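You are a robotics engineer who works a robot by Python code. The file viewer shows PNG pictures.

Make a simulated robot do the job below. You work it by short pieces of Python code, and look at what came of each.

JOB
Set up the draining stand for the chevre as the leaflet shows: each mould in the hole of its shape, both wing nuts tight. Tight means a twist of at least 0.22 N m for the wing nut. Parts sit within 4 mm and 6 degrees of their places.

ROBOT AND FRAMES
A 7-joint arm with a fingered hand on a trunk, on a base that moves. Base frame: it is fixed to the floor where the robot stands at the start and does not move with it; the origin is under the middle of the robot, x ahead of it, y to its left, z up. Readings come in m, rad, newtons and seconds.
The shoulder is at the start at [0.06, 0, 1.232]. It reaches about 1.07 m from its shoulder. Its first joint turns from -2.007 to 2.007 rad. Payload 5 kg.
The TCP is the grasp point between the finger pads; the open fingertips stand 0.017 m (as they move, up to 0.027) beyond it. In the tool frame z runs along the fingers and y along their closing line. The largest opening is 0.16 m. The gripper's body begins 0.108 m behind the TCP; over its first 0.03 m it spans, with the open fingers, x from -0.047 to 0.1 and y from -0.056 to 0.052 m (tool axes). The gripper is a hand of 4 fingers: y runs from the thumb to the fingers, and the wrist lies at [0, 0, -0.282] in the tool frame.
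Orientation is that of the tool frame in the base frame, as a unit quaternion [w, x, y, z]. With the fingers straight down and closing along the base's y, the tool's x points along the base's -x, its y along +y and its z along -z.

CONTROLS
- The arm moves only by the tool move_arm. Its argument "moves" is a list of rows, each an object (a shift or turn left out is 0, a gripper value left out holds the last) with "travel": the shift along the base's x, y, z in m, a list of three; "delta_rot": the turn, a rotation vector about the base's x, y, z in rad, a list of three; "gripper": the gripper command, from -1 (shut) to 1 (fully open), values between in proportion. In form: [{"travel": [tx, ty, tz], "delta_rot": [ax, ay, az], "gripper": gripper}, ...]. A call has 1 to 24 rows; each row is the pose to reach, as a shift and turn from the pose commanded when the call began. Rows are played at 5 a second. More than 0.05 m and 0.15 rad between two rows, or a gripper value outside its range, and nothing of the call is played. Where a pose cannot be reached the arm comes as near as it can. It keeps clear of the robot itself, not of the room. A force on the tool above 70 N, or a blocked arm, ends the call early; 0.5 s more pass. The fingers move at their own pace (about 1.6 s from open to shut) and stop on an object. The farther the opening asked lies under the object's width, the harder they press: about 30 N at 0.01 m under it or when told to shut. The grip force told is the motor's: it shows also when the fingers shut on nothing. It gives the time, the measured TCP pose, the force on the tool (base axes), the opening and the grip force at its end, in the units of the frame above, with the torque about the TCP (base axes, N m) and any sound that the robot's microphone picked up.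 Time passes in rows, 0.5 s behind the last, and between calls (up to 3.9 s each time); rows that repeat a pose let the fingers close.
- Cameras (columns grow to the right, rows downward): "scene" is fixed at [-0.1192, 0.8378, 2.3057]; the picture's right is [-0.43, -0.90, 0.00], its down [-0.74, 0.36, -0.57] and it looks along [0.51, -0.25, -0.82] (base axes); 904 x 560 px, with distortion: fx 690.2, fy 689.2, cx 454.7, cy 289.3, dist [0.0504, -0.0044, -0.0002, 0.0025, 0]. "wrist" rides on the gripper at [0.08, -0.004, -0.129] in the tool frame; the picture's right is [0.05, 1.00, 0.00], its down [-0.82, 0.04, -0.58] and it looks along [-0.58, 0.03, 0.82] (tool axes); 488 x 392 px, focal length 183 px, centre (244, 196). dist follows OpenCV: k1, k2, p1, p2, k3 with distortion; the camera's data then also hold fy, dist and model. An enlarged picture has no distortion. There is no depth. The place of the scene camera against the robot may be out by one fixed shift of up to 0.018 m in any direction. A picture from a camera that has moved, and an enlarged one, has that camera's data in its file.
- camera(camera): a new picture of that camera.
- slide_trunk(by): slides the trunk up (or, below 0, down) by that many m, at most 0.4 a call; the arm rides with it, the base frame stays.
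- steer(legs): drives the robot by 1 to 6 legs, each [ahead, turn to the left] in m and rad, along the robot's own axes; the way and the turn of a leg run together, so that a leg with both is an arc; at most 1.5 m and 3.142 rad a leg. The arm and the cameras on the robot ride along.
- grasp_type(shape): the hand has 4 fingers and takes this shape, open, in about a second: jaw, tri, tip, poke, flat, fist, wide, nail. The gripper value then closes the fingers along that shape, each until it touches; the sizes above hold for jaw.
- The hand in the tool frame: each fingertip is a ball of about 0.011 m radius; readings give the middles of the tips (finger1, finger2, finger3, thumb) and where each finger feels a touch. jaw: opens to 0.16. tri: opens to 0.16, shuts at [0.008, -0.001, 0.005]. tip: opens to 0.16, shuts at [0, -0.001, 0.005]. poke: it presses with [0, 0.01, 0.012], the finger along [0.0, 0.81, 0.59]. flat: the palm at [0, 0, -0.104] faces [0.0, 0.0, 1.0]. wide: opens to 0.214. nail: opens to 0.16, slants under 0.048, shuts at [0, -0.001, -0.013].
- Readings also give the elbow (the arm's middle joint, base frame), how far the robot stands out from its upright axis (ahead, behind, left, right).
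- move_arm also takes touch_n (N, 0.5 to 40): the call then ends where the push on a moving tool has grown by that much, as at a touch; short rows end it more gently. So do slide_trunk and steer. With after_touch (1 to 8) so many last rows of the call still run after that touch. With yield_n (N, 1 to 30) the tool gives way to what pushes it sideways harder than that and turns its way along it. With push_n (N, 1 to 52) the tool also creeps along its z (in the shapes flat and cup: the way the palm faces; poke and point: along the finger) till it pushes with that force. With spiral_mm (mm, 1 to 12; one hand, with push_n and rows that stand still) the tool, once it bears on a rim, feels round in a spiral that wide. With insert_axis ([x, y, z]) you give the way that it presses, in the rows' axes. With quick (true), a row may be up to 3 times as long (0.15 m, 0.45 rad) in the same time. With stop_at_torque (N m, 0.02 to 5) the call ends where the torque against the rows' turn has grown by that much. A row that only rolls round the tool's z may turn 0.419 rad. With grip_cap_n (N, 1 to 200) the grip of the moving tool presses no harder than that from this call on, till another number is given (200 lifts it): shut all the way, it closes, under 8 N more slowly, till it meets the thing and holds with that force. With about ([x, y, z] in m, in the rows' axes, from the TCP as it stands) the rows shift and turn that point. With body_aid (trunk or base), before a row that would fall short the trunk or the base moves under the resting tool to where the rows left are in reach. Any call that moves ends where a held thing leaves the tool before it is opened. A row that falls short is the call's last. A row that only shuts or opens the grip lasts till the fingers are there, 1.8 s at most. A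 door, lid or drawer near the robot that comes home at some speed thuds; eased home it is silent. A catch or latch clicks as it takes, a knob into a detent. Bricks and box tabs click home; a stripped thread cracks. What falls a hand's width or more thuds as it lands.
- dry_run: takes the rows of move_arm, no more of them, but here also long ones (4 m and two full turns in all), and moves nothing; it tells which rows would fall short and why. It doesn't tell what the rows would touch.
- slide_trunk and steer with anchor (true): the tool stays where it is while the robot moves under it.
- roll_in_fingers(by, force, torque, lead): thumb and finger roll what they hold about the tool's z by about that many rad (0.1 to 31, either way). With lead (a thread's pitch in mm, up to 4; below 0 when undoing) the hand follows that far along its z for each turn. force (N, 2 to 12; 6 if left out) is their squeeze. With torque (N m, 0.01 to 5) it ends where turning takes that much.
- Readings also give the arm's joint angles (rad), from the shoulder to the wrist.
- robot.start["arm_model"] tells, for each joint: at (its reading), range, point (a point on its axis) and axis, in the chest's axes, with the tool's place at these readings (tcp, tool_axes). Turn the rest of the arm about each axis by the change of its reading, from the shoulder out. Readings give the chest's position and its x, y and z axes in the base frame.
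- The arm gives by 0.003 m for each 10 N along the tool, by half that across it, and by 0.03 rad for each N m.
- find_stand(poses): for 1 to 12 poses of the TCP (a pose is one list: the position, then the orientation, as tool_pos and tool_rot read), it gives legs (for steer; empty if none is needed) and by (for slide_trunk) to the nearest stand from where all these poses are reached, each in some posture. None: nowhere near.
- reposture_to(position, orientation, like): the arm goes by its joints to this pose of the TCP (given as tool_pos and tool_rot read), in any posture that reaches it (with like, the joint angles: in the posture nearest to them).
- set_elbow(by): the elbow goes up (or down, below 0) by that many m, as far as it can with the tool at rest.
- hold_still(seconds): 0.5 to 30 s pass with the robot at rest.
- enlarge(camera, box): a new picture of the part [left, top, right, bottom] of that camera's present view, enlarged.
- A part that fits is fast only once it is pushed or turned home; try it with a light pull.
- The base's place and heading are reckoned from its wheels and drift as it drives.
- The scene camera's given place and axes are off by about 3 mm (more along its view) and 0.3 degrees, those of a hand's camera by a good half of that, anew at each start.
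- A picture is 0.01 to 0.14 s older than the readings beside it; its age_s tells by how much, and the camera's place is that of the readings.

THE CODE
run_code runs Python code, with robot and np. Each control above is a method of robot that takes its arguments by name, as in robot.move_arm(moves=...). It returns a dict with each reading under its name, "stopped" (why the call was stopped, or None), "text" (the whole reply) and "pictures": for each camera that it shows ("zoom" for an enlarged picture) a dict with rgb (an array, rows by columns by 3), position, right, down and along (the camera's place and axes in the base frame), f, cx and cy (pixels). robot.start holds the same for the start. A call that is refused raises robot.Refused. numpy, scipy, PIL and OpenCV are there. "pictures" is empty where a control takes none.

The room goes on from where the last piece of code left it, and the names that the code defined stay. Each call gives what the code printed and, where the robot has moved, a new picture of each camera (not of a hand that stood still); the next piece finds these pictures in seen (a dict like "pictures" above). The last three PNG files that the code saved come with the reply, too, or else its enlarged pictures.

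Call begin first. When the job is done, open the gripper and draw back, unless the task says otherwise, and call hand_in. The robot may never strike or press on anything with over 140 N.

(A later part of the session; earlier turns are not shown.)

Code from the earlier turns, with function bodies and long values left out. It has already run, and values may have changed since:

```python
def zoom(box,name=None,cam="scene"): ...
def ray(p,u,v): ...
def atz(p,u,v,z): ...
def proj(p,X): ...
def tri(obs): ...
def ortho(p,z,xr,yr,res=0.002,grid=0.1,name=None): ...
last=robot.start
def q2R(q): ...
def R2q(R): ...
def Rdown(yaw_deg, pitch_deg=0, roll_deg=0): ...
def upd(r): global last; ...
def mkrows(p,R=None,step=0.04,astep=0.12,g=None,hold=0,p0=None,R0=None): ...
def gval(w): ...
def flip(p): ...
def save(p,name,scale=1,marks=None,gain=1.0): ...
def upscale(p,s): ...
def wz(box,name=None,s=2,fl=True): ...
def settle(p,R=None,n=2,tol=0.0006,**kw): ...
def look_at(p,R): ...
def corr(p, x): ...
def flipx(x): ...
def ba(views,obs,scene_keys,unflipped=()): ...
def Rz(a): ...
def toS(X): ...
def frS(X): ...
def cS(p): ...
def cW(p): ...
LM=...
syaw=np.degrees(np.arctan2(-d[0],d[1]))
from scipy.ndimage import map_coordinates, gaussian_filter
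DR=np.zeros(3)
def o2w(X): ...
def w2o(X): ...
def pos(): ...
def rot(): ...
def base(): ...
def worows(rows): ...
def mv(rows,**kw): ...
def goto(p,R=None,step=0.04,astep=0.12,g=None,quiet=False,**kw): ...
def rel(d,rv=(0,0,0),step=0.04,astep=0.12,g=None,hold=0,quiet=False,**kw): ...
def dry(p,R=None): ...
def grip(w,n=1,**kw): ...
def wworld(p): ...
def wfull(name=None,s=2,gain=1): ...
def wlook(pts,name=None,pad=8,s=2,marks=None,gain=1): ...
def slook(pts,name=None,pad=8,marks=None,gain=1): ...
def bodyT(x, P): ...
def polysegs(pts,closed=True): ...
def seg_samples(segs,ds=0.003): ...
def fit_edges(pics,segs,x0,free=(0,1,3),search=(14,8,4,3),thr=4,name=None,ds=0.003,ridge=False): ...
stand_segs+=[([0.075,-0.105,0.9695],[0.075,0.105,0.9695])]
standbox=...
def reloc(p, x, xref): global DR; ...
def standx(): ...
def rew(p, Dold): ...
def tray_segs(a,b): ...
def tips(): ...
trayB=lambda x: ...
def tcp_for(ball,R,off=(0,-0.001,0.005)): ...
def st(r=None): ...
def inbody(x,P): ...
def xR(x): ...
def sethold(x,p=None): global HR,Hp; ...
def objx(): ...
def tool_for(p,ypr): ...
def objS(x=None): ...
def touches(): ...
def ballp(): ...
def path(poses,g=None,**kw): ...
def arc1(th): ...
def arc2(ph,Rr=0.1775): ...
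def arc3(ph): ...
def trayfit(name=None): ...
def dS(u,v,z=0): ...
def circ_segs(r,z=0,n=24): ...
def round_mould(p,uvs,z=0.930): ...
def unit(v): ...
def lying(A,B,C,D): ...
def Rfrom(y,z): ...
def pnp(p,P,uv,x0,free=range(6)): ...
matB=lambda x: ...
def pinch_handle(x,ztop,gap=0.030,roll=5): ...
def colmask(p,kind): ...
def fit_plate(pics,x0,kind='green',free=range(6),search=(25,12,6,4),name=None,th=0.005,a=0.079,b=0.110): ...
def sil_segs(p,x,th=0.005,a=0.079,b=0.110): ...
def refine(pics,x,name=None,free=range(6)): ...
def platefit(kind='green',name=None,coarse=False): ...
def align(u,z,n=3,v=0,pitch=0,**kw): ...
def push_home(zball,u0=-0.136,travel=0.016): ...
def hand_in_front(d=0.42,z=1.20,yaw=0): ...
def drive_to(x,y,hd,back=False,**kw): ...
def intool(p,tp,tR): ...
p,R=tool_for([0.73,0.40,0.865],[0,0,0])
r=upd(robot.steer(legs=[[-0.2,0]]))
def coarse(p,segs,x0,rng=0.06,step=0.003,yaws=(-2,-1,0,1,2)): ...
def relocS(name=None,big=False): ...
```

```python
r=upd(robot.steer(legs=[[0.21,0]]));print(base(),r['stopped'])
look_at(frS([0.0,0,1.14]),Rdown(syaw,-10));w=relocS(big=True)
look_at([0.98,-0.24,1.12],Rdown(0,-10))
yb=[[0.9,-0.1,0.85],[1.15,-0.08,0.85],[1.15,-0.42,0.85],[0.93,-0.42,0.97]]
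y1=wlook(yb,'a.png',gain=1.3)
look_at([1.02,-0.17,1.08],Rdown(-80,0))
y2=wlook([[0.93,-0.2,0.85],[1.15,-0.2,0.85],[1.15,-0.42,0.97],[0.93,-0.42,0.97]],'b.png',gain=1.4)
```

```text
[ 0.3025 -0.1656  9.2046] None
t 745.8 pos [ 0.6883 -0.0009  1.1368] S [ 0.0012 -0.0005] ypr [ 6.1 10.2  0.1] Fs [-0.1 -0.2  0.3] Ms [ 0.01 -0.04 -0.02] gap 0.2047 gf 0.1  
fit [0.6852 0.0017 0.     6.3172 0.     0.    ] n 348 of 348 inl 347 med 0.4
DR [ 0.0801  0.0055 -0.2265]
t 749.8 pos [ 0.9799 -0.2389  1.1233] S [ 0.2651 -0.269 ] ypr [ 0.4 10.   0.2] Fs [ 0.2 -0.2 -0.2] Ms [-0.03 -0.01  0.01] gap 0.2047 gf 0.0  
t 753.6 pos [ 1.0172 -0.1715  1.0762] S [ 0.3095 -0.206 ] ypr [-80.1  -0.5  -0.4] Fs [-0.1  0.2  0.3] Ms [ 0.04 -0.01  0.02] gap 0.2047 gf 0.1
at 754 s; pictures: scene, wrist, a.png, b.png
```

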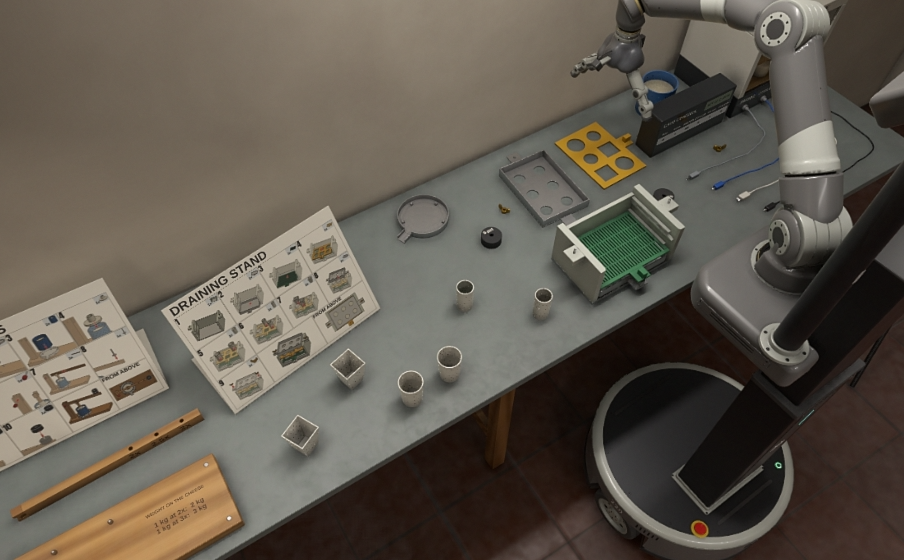

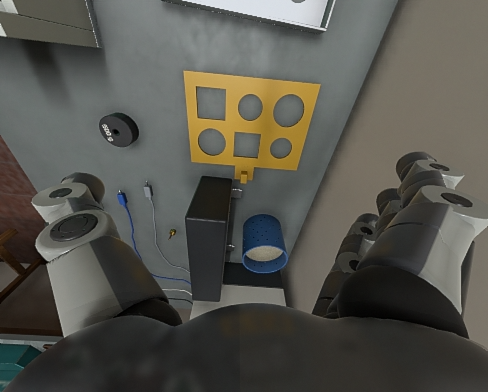

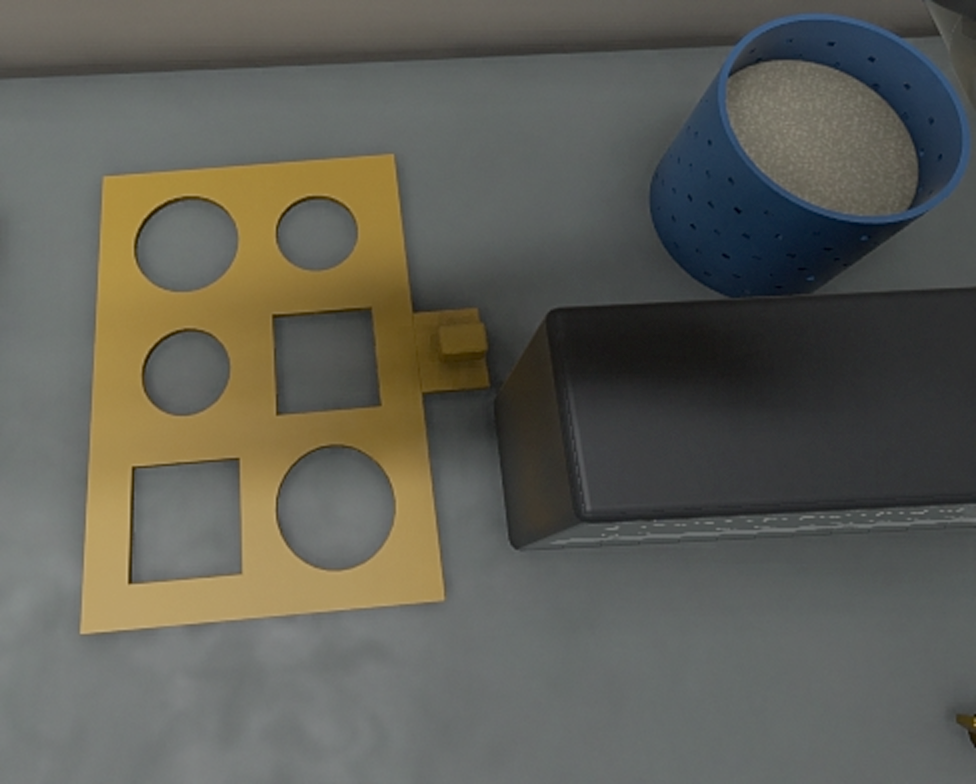

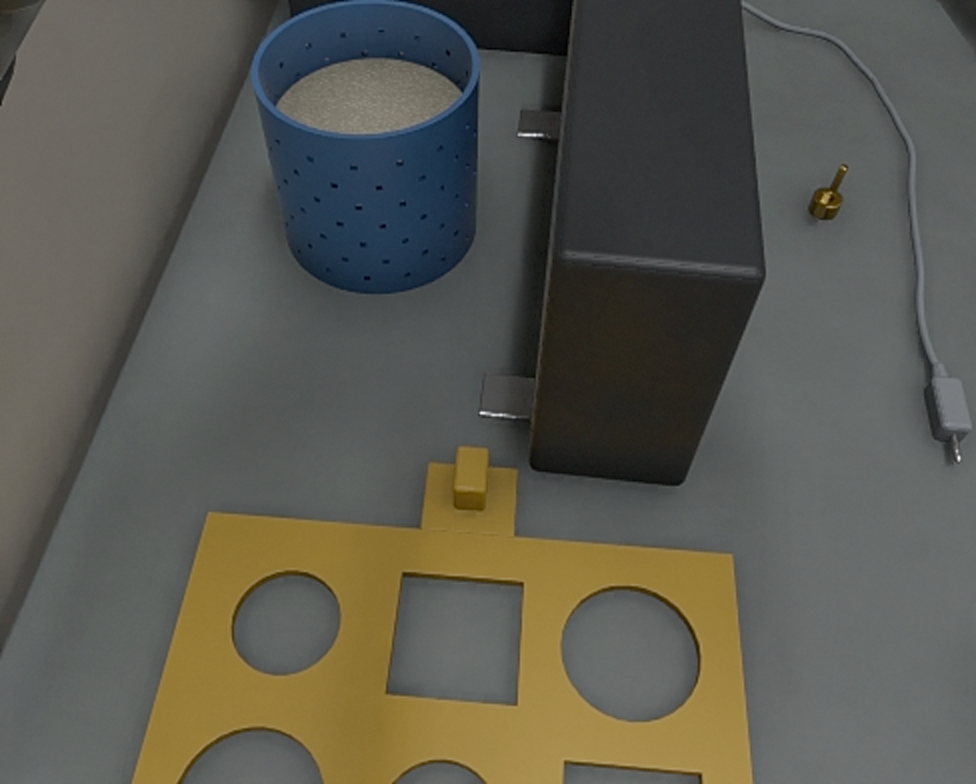

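```python
yc=np.mean([LM['Y%d'%i] for i in(1,2,3,4)],0)
xy=fit_edges([y1],sil_segs(y1,np.r_[yc[:2],0.855,98.6,0,0]),np.r_[yc[:2],0.855,98.6,0,0],search=(14,8,4,3),ds=0.002)
print(refine([y1],xy))
for n,(a,b) in {'top back':((553,310),(558,251)),'top front':((581,518),(767,268)),'bot front':((511,547),(686,485))}.items():
    X=tri([(y1,*a),(y2,*b)]);print(n,X,inbody(xy,X[0]))
print('bot back',inbody(xy,atz(y2,530,468,0.85)),'foot',inbody(xy,atz(y2,479,417,0.853)))
H={}
for n,uvs in {'bigB':[(134,248),(188,196),(239,241),(184,292)],'smallF':[(276,234),(316,196),(358,232),(317,271)],'smallB':[(142,374),(188,328),(231,370),(184,416)],'bigF':[(276,508),(336,444),(396,505),(335,571)]}.items():
    c,r_=round_mould(y1,uvs,0.855);H[n]=inbody(xy,np.r_[c,0.855]);print(n,H[n],r_)
for n,uvs in {'sqF':[(272,315),(373,307),(382,406),(277,415)],'sqB':[(131,467),(240,458),(242,574),(128,584)]}.items():
    P=inbody(xy,np.array([atz(y1,*uv,0.855) for uv in uvs]));H[n]=P.mean(0);print(n,H[n],np.abs(P-H[n]).mean(0))
print('block',inbody(xy,atz(y1,464,337,0.873)),inbody(xy,atz(y2,472,465,0.873)))
```

```text
fit [ 1.0249 -0.1836  0.855  98.0441  0.      0.    ] n 336 of 336 inl 261 med 0.4
fit [ 1.0247 -0.1835  0.8558 97.8826  0.7461 -1.1303] n 336 of 336 inl 336 med 0.36
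[ 1.0247 -0.1835  0.8558 97.8826  0.7461 -1.1303]
top back (array([ 1.0164, -0.3008,  0.9906]), [0.0011393845533064864, 0.0011393845533067832]) [-0.1149  0.0248  0.1356]
top front (array([ 0.9508, -0.306 ,  0.9935]), [0.0011999818172949465, 0.001199981817295114]) [-0.1108  0.0904  0.1385]
bot front (array([ 0.9502, -0.3056,  0.8575]), [0.00019182602646403946, 0.00019182602646408508]) [-0.1103  0.091   0.0025]
bot back [-0.1174  0.0231 -0.005 ] foot [-0.1407 -0.0018 -0.002 ]
bigB [ 0.0338 -0.0688  0.    ] 0.027173296661201017
smallF [-0.0341 -0.0686  0.    ] 0.0213863933548582
smallB [ 0.0337 -0.001   0.    ] 0.021651178162793144
bigF [-0.0343  0.0671  0.    ] 0.027299576980057964
sqF [-0.0343 -0.0009  0.    ] [0.0252 0.0248 0.    ]
sqB [0.034  0.0671 0.    ] [0.0251 0.0249 0.    ]
block [-0.1003 -0.0012  0.018 ] [-0.1031 -0.002   0.018 ]
at 754 s; pictures: none, as the robot has not moved
```

```python
goto([1.02,-0.17,1.10],Rdown(8),quiet=True)
upd(robot.grasp_type(shape='jaw'));grip(0.006)
Rg=Rdown(xy[3]-90,0,-2);f2=np.array(last['fingertips'][1])+[0,0.002,0.012]
p=bodyT(xy,np.array([0.0,0,0]))-Rg.apply(f2)
goto(p+[0,0,0.10],Rg,quiet=True);goto(p+[0,0,0.015],Rg,step=0.01,touch_n=3,quiet=True);settle(p+[0,0,0.012],Rg)
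r=rel([0,0,-0.018],step=0.001,touch_n=3);print([None if t is None else inbody(xy,t) for t in touches()])
wfull('a.png',gain=1.3);
```

```text
t 763.2 pos [ 1.02   -0.1713  1.1027] S [ 0.3123 -0.2061] ypr [7.8 0.3 0.5] Fs [-0.2  0.   0.1] Ms [-0.02 -0.01  0.  ] gap 0.0062 gf 0.1  
t 769.1 pos [ 1.0266 -0.1969  0.886 ] S [ 0.3161 -0.2323] ypr [ 7.9  0.  -2.2] Fs [-0.3 -1.4  0.1] Ms [0.   0.04 0.03] gap 0.0064 gf 0.0  
t 772.5 pos [ 1.0256 -0.1965  0.8744] S [ 0.3151 -0.2318] ypr [ 7.9 -0.2 -2.1] Fs [-0.3 -0.1  1.8] Ms [-0.01 -0.06 -0.03] gap 0.0064 gf 0.0 STOP: stopped in row 14: the force on the tool changed by as much as was asked; the commanded pose now lies on the row's line, as far along as the tool got {'touch': [None, None, [-0.0265, 0.0111, 0.0193], None], 'stopped in row 14': "the force on the tool changed by as much as was asked; the commanded pose now lies on the row's line, as far along as the tool got"}
[None, None, array([-0.0025, -0.0255, -0.0002]), None]
at 772 s; pictures: scene, wrist, a.png
```

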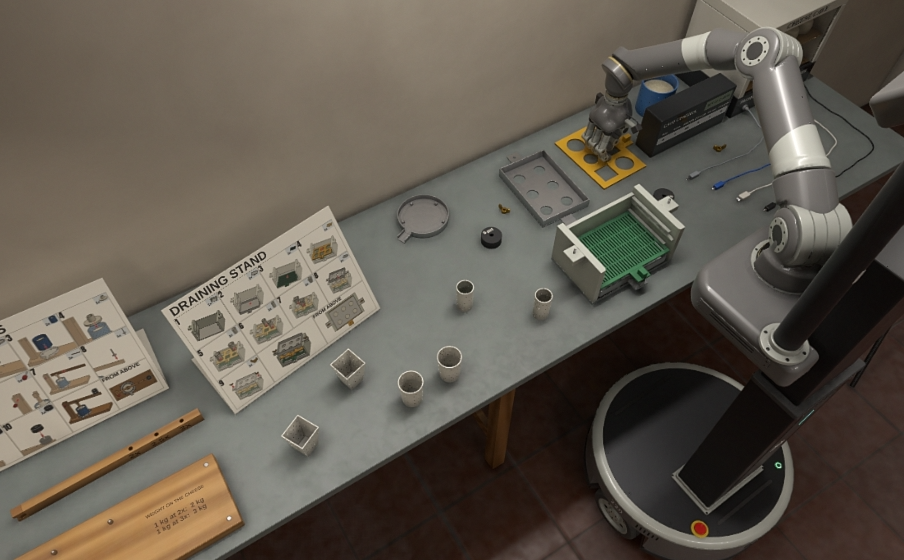

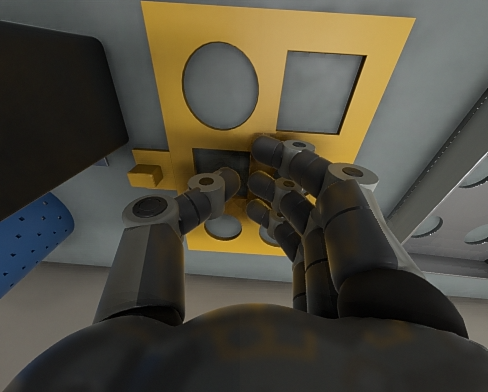

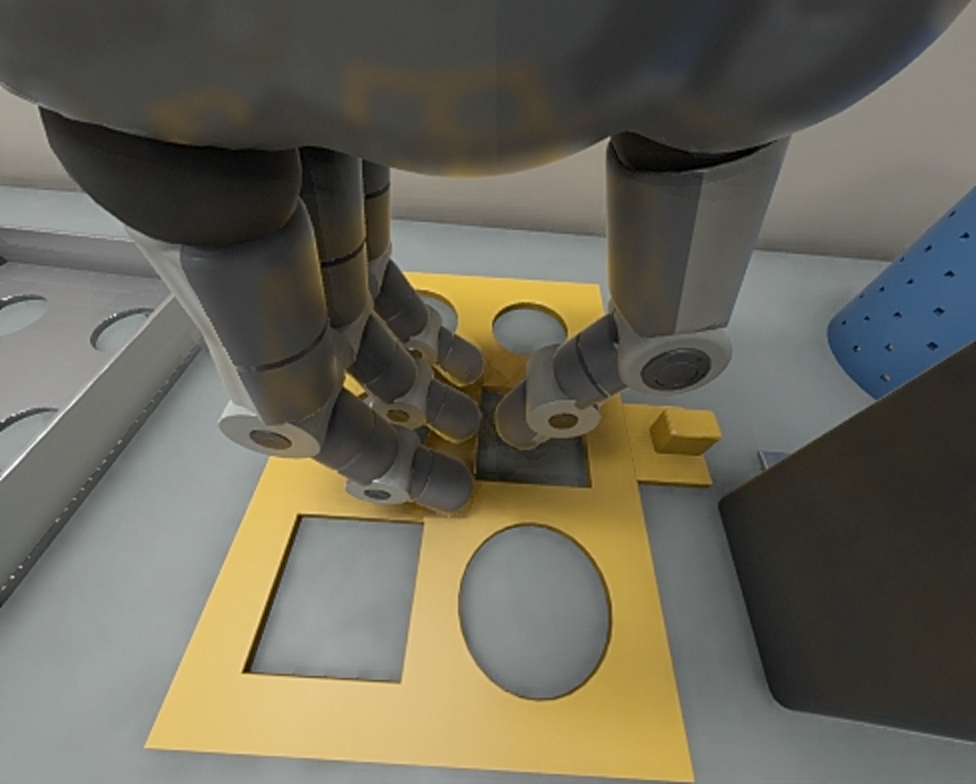

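```python
r=rel([0.0125,0.025,0],step=0.003,push_n=5);print(touches())
s=slook(matB(xy),pad=15)
w=wfull();xy2=fit_plate([w],xy+[0.0125,0.025,0,0,0,0],'yellow',free=(0,1,3),search=(40,25,12,6),name='a.png');print(xy2-xy)
```

```text
t 775.0 pos [ 1.0375 -0.1736  0.8759] S [ 0.3294 -0.2104] ypr [ 8.  -0.2 -2.2] Fs [-1.1 -1.7  7.5] Ms [0.05 0.03 0.1 ] gap 0.0059 gf 0.1  {'touch': [[0.0339, 0.0109, 0.0192], [-0.0038, 0.0114, 0.0194], [-0.0268, 0.0118, 0.019], None]}
[[1.0026, -0.1683, 0.8562], [1.0398, -0.1626, 0.8561], [1.0626, -0.1589, 0.8565], None]
plate [ 1.0257 -0.1616  0.855  98.0453  0.      0.    ] n [74] inl 59 med 0.08
[0.0008 0.022  0.     0.0011 0.     0.    ]
at 775 s; pictures: scene, wrist, a.png
```

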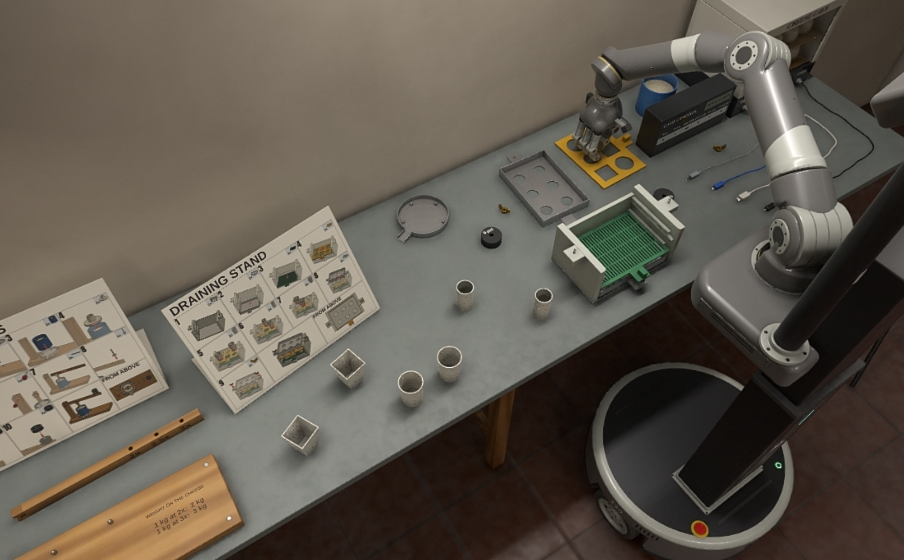

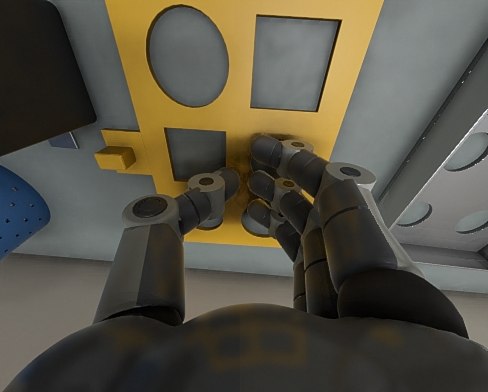

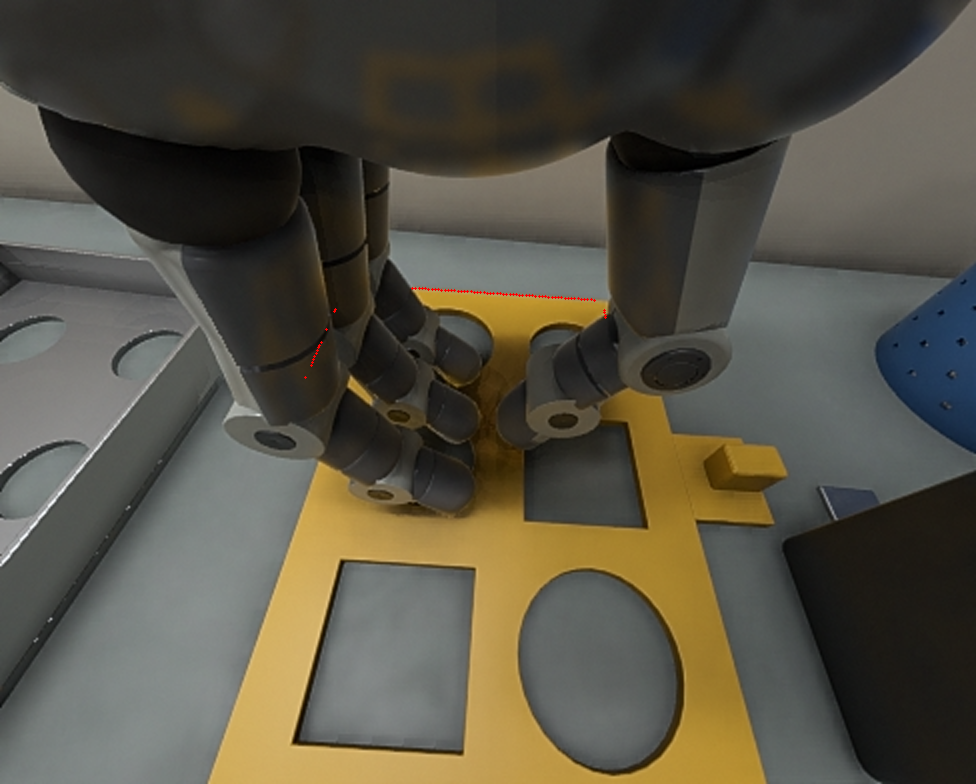

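```python
rel([0,0,0.015],step=0.005,quiet=True)
s=slook(matB(xy),pad=15)
hole_segs=circ_segs(0.0273)
def yellow_segs():
    S=polysegs([[0.079,0.11,0],[0.079,-0.11,0],[-0.079,-0.11,0],[-0.079,-0.02,0]],False)+polysegs([[-0.079,0.02,0],[-0.079,0.11,0],[0.079,0.11,0]],False)
    return S
Rg=Rdown(xy[3]-90,0,14);th=np.array(last['fingertips'][3])
p=bodyT(xy,np.array([-0.028,0,0.020]))-Rg.apply(th)
goto(p+[0,0,0.006],Rg,step=0.01,quiet=True);settle(p+[0,0,0.004],Rg)
r=rel([0,0,-0.017],step=0.001,touch_n=2.5);print([None if t is None else inbody(xy,t) for t in touches()],inbody(xy,tips()))
wfull('a.png',gain=1.3);
```

```text
t 778.0 pos [ 1.0271 -0.1952  0.8884] S [ 0.3168 -0.2307] ypr [ 8.   0.1 13.6] Fs [0.5 0.2 1.1] Ms [-0.03 -0.03  0.  ] gap 0.0064 gf 0.0  
t 782.1 pos [ 1.0274 -0.1979  0.8714] S [ 0.3167 -0.2334] ypr [ 8.   0.1 13.6] Fs [ 0.  -0.6  1.6] Ms [-0.02  0.04 -0.03] gap 0.0064 gf 0.1 STOP: stopped in row 17: the force on the tool changed by as much as was asked; the commanded pose now lies on the row's line, as far along as the tool got {'touch': [None, None, None, [-0.0034, -0.0172, 0.0188]], 'stopped in row 17': "the force on the tool changed by as much as was asked; the commanded pose now lies on the row's line, as far along as the tool got"}
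[None, None, None, array([-0.0268, -0.0039, -0.0059])] [[ 0.0006  0.0297  0.0137]
 [ 0.0011 -0.0008  0.0124]
 [-0.0001 -0.0297  0.0133]
 [-0.0278 -0.0001  0.009 ]]
at 782 s; pictures: scene, wrist, a.png
```

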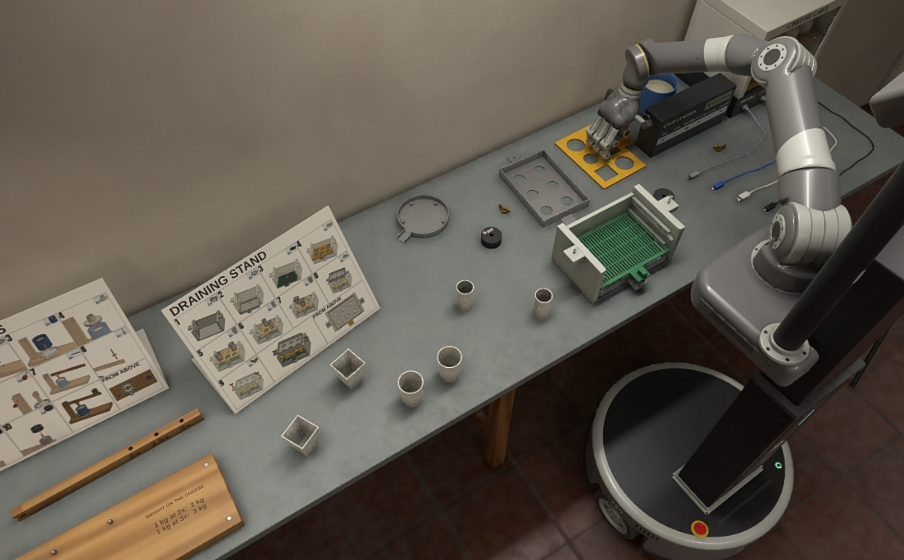

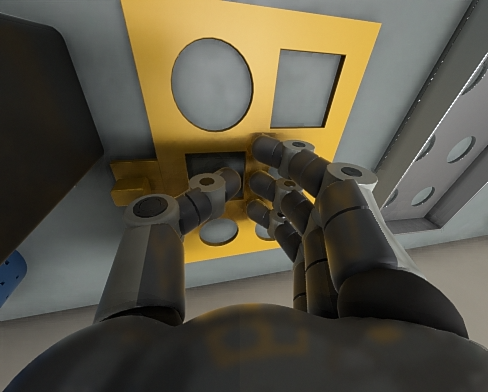

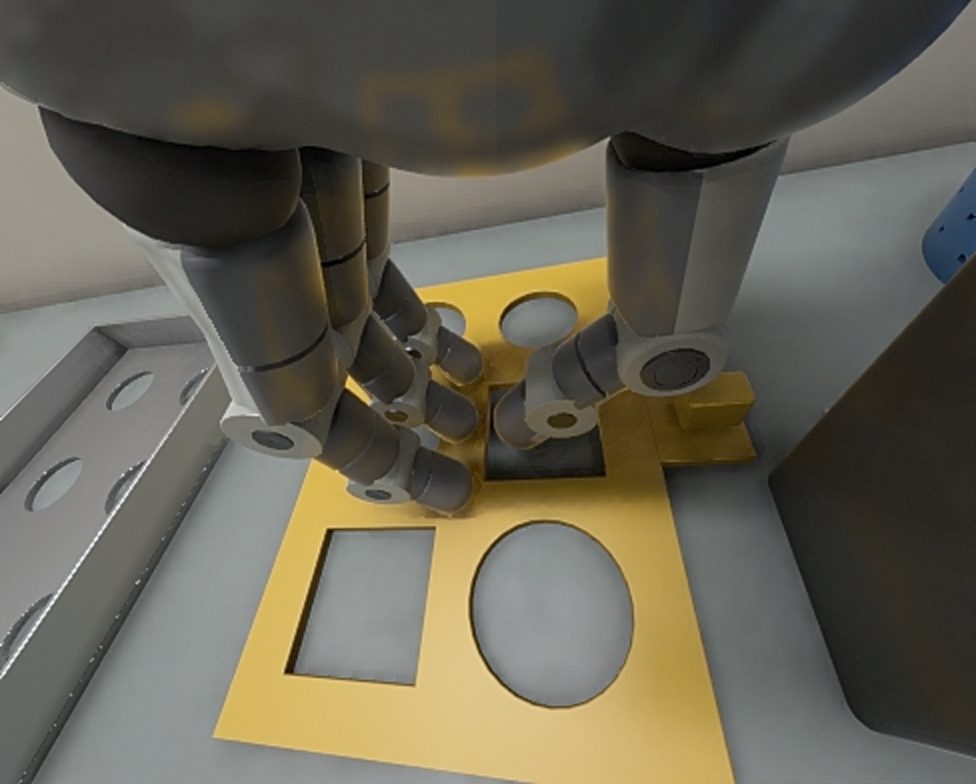

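```python
rel([0,0,0.0008],quiet=True)
r=rel(Rz(xy[3]).apply([0.011,0,0])+[0.013,0.022,0],step=0.002,touch_n=7);print(touches())
s=slook(matB(xy),'b.png',pad=15,marks=matB(xy));wfull('a.png',gain=1.3);
```

```text
t 786.5 pos [ 1.0371 -0.1649  0.8736] S [ 0.33   -0.2017] ypr [ 8.   0.2 13.6] Fs [-1.  -1.1  1.7] Ms [-0.02 -0.03 -0.02] gap 0.0064 gf 0.0  {'touch': [None, None, None, [0.0002, -0.0123, 0.0148]]}
[None, None, None, [1.0381, -0.1734, 0.8563]]
at 787 s; pictures: scene, wrist, b.png, a.png
```

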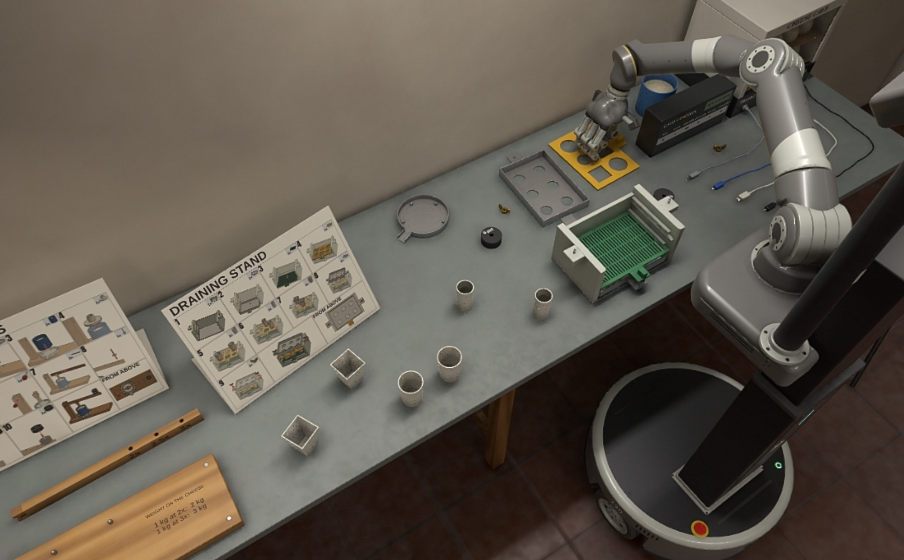

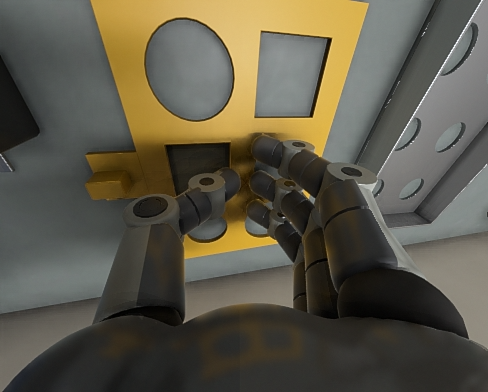

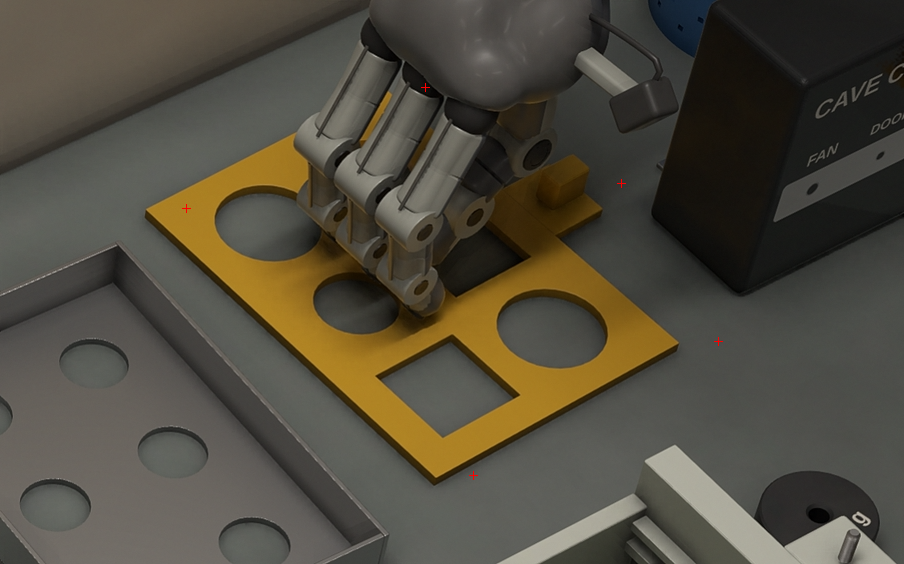

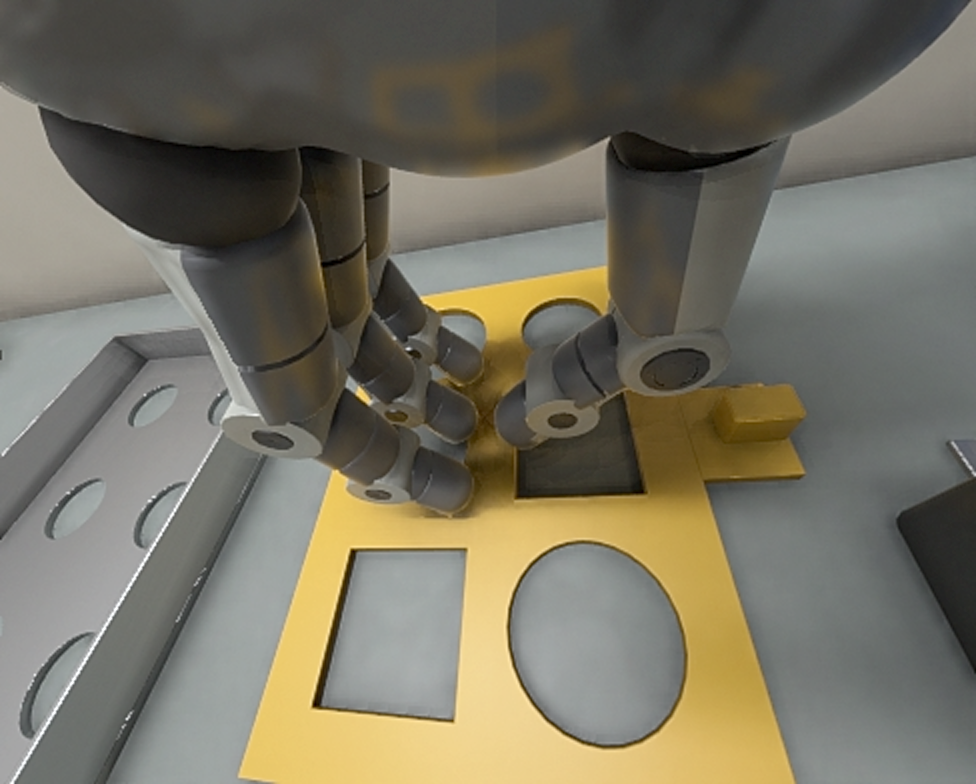

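```python
x=pnp(s,[[0.079,-0.11,0],[0.079,0.11,0],[-0.079,0.11,0]],[(145,212),(436,479),(679,343)],xy,free=(0,1,3));print(x-xy)
r=rel([0.022,0.027,-0.0005],step=0.002,touch_n=7);print(touches())
rel([0,-0.004,0.02],step=0.005,quiet=True);rel([0,0,0.18],quiet=True)
goto([1.0,-0.17,1.10],Rdown(8,-10),quiet=True)
upd(robot.grasp_type(shape='tip'));grip(0.10)
look_at([1.0,-0.17,1.10],Rdown(8,-10))
xg=x+[0.022,0.027,0,0,0,0]
y1=wlook(np.r_[matB(xg),[[1.016,-0.301,0.99]]],pad=10)
xy=fit_edges([y1],sil_segs(y1,xg),coarse(y1,sil_segs(y1,xg),xg,0.02,0.002,range(-4,5)),search=(14,8,4,3),ds=0.002,name='a.png')
print('box corner',inbody(xy,[1.0164,-0.3008,0.99]))
```

```text
pnp [ 1.0318 -0.1646  0.855  98.7551  0.      0.    ] 1.2
[0.0069 0.019  0.     0.7109 0.     0.    ]
t 790.5 pos [ 1.0595 -0.1377  0.8722] S [ 0.3553 -0.1771] ypr [ 8.   0.2 13.6] Fs [-1.  -0.3  1.2] Ms [-0.   -0.01  0.  ] gap 0.0062 gf 0.0  {'touch': [None, None, None, [-0.002, -0.0128, 0.016]]}
[None, None, None, [1.0627, -0.1461, 0.8536]]
t 797.4 pos [ 0.9966 -0.1708  1.1012] S [ 0.2891 -0.2031] ypr [ 8.1 10.   0. ] Fs [0.2 0.2 0. ] Ms [ 0.01 -0.01  0.02] gap 0.0993 gf 0.1  
t 798.5 pos [ 0.9997 -0.1706  1.0994] S [ 0.2922 -0.2032] ypr [8.1 9.9 0. ] Fs [ 0.   0.5 -0.3] Ms [0.03 0.03 0.03] gap 0.0993 gf 0.0  
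fit [ 1.0461 -0.1359  0.855  99.9537  0.      0.    ] n 336 of 336 inl 261 med 0.37
box corner [-0.1572  0.0577  0.135 ]
at 799 s; pictures: scene, wrist, a.png
```

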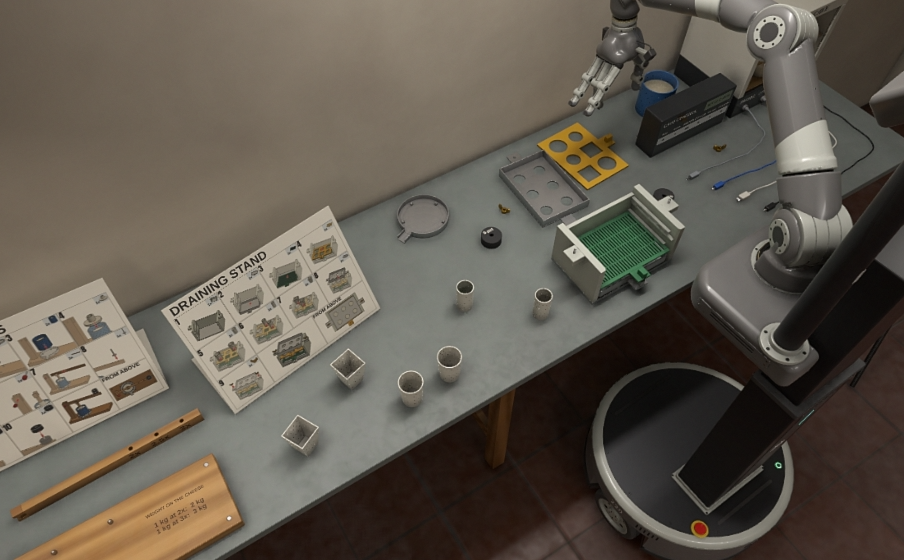

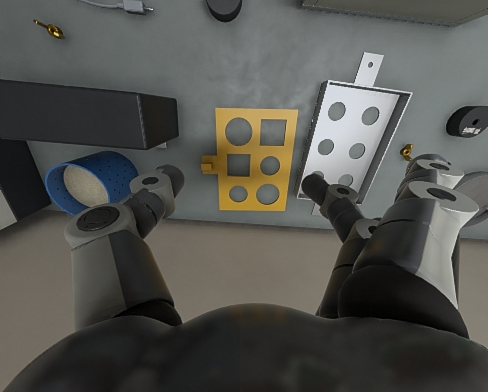

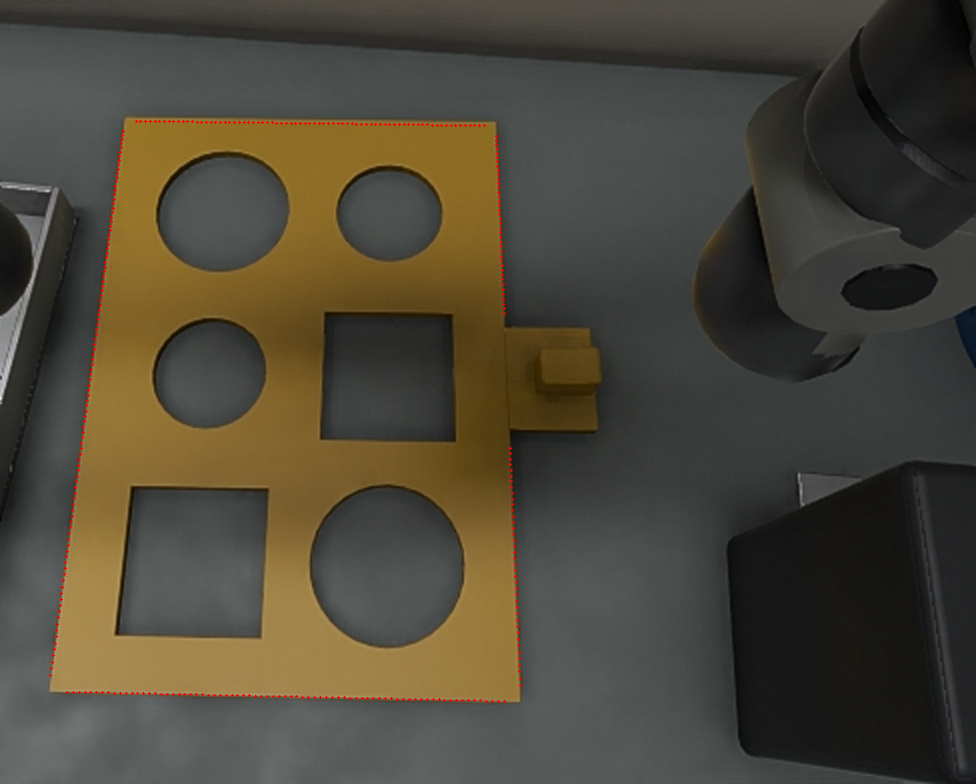

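```python
grip(0.05)
h=bodyT(xy,np.array([-0.1005,0,0]))
look_at([h[0],h[1],0.98],Rdown(xy[3]-90,0,5))
w=wlook(matB(xy),pad=5)
xy=fit_edges([w],sil_segs(w,xy),xy,search=(10,6,4,3),ds=0.002,name='a.png')
def pinch_handle(x,ztop,gap=0.030,roll=5):
    Rg=Rdown(x[3]-90,0,roll);h=bodyT(x,np.array([-0.1005,0,0]));h[2]=ztop+0.0125
    pg=tcp_for(h,Rg,(0,-0.001,0.005))
    grip(gap)
    goto(pg+[0,0,0.03],Rg,step=0.005,touch_n=4,quiet=True);settle(pg+[0,0,0.03],Rg)
    goto(pg+[0,0,0.005],Rg,step=0.004,touch_n=2.5,quiet=True);settle(pg+[0,0,0.005],Rg)
    print(inbody(x,tips()[[1,3]]))
    r=rel([0,0,-0.008],step=0.0005,touch_n=1.8);print(inbody(x,tips()[[1,3]]),touches())
pinch_handle(xy,0.855)
hb=bodyT(xy,np.array([[-0.089,0.007,0.018],[-0.089,-0.007,0.018],[-0.111,0.007,0.018],[-0.111,-0.007,0.018],[-0.114,0.02,0],[-0.114,-0.02,0]]))
w2=wlook(hb,'b.png',pad=25,gain=1.5)
```

```text
t 800.2 pos [ 0.9997 -0.1707  1.0994] S [ 0.2922 -0.2033] ypr [8.1 9.9 0. ] Fs [-0.  -0.1  0.1] Ms [-0.03  0.02 -0.03] gap 0.0512 gf 0.1  
t 802.0 pos [ 1.0632 -0.2369  0.9779] S [ 0.348  -0.2761] ypr [10.   0.4  5. ] Fs [-0.   0.3 -0.1] Ms [-0.04 -0.02 -0.03] gap 0.0508 gf 0.1  
fit [ 1.0464 -0.1362  0.855  99.8049  0.      0.    ] n 303 of 336 inl 264 med 0.31
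t 803.5 pos [ 1.0633 -0.2371  0.9778] S [ 0.3482 -0.2763] ypr [10.   0.4  5. ] Fs [-0.1 -0.  -0. ] Ms [-0.01  0.04 -0.01] gap 0.0273 gf 0.0  
t 808.6 pos [ 1.0617 -0.2352  0.9012] S [ 0.3467 -0.2743] ypr [9.7 0.  5.1] Fs [-0.5  0.2  0.3] Ms [-0.   -0.04  0.  ] gap 0.0297 gf 0.0  
t 811.2 pos [ 1.0626 -0.2342  0.8766] S [ 0.3477 -0.2734] ypr [9.7 0.  5. ] Fs [ 0.5  0.1 -1.2] Ms [-0.02 -0.01 -0.02] gap 0.0297 gf 0.0  
[[-0.0738  0.001   0.0166]
 [-0.127   0.0004  0.0151]]
t 814.4 pos [ 1.0608 -0.2372  0.8726] S [ 0.3457 -0.2762] ypr [9.7 0.  5. ] Fs [-0.2  0.1  1.3] Ms [0.   0.02 0.02] gap 0.0301 gf 0.1 STOP: stopped in row 13: the force on the tool changed by as much as was asked; the commanded pose now lies on the row's line, as far along as the tool got {'touch': [None, [-0.002, 0.0236, 0.0182], None, None], 'stopped in row 13': "the force on the tool changed by as much as was asked; the commanded pose now lies on the row's line, as far along as the tool got"}
[[-0.0764  0.0032  0.0126]
 [-0.1297  0.0026  0.0111]] [None, [1.0586, -0.2122, 0.8565], None, None]
at 814 s; pictures: scene, wrist, a.png, b.png
```

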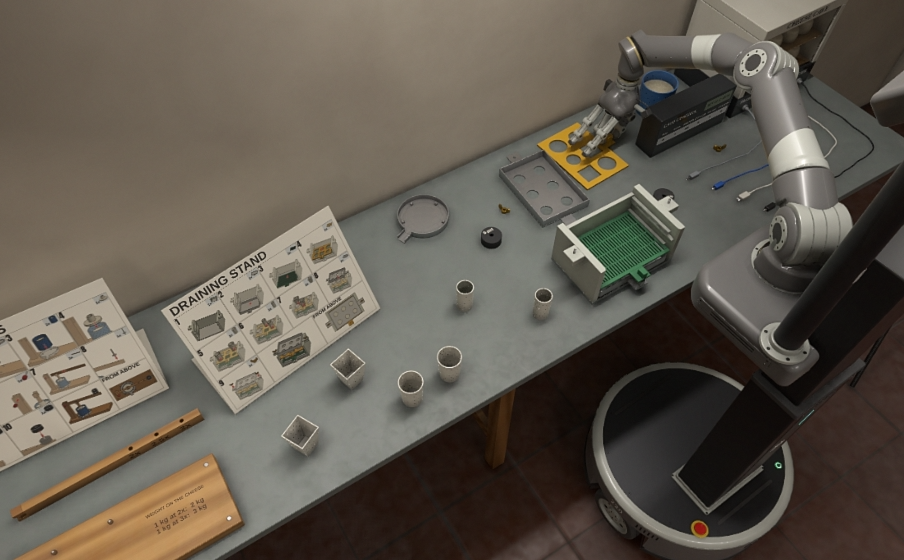

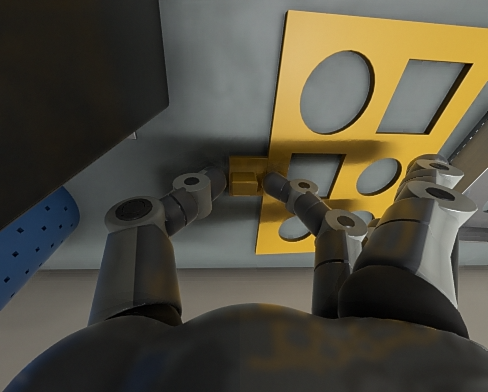

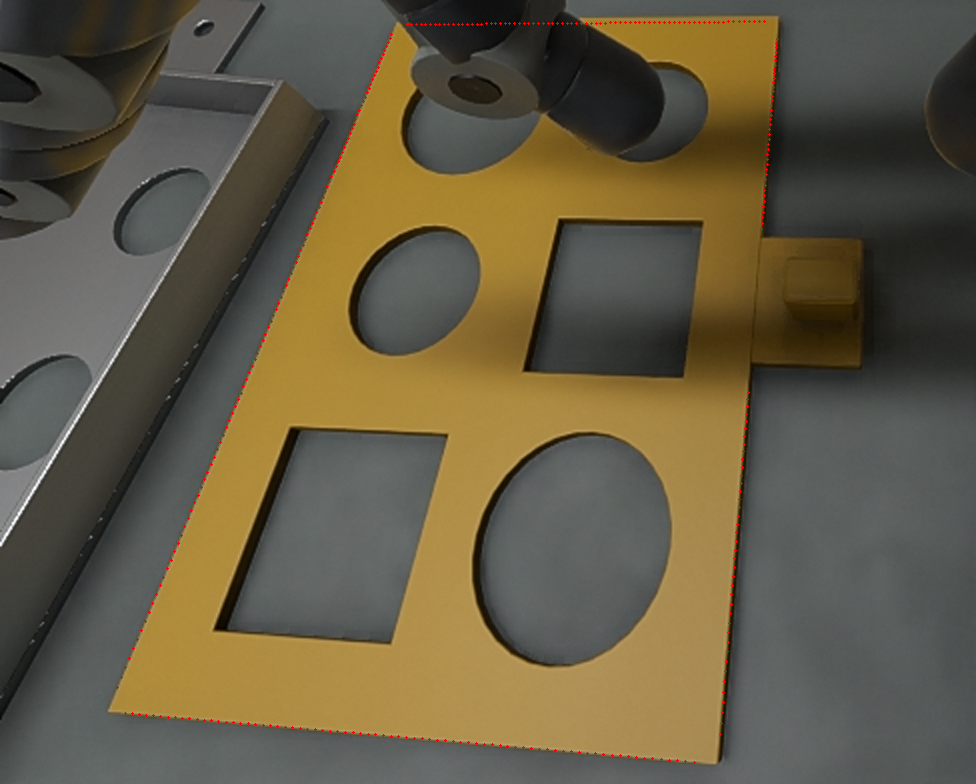

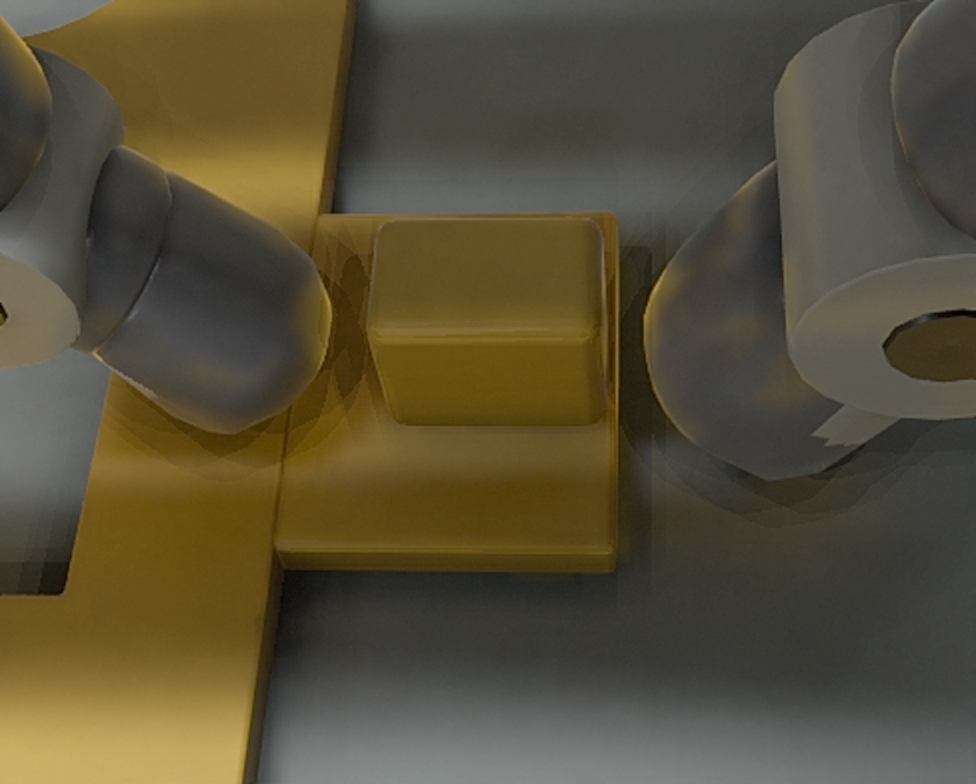

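```python
import inspect
print(pos(), base(), DR)
print(tips())
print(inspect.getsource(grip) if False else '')
r=robot.hold_still(seconds=0.5); upd(r); print(r['text'])
wfull('w0')
slook([[1.0464,-0.1362,0.855],[1.06,-0.26,0.87],[0.95,-0.03,0.855],[1.15,-0.03,0.855]],'s0',pad=30)
```

```text
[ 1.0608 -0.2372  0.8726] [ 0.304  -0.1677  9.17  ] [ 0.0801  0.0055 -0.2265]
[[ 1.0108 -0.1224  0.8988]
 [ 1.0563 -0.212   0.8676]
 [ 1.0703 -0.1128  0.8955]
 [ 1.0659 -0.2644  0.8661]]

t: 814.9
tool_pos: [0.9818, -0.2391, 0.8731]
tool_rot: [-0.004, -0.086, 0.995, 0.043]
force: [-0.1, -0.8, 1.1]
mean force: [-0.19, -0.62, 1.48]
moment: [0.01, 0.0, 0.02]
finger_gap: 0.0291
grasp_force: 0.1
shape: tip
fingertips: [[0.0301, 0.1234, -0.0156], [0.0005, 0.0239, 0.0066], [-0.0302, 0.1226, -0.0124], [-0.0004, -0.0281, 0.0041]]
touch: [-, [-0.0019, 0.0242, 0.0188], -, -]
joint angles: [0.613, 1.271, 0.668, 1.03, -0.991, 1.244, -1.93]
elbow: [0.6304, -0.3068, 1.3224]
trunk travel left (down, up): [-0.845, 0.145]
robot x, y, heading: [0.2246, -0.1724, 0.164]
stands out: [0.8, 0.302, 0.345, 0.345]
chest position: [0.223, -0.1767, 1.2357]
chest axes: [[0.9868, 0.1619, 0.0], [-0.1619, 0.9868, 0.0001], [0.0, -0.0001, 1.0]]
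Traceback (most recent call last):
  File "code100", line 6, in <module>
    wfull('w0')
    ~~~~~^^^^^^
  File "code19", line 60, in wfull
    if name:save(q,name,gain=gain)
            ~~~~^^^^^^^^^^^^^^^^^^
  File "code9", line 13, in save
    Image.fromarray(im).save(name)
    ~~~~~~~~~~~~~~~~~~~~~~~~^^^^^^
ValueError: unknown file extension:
at 815 s; pictures: scene, wrist
```

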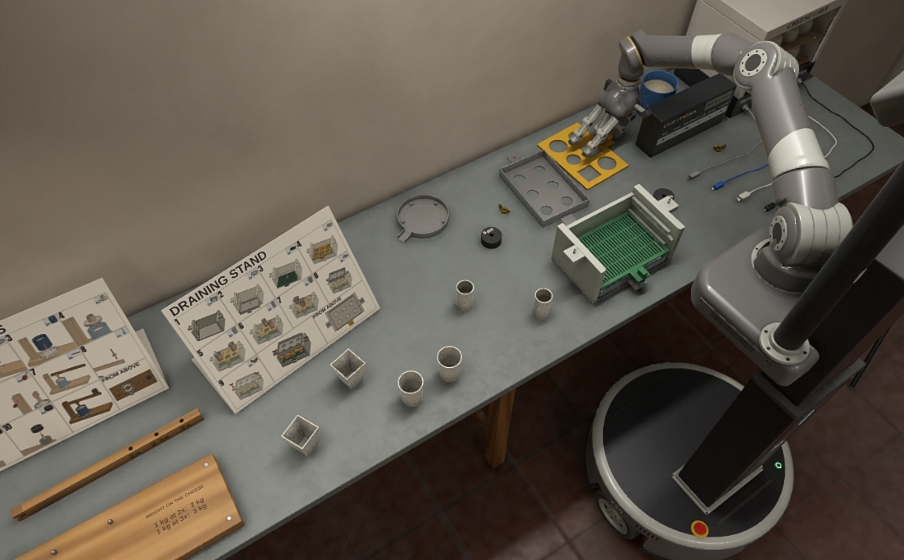

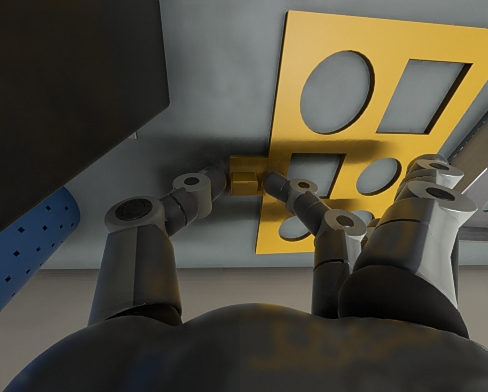

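```python
p=wlook([[1.03,-0.27,0.85],[1.09,-0.27,0.85],[1.03,-0.19,0.87],[1.09,-0.19,0.87]],'w0.png',pad=20)
```

```text
at 815 s; pictures: w0.png
```

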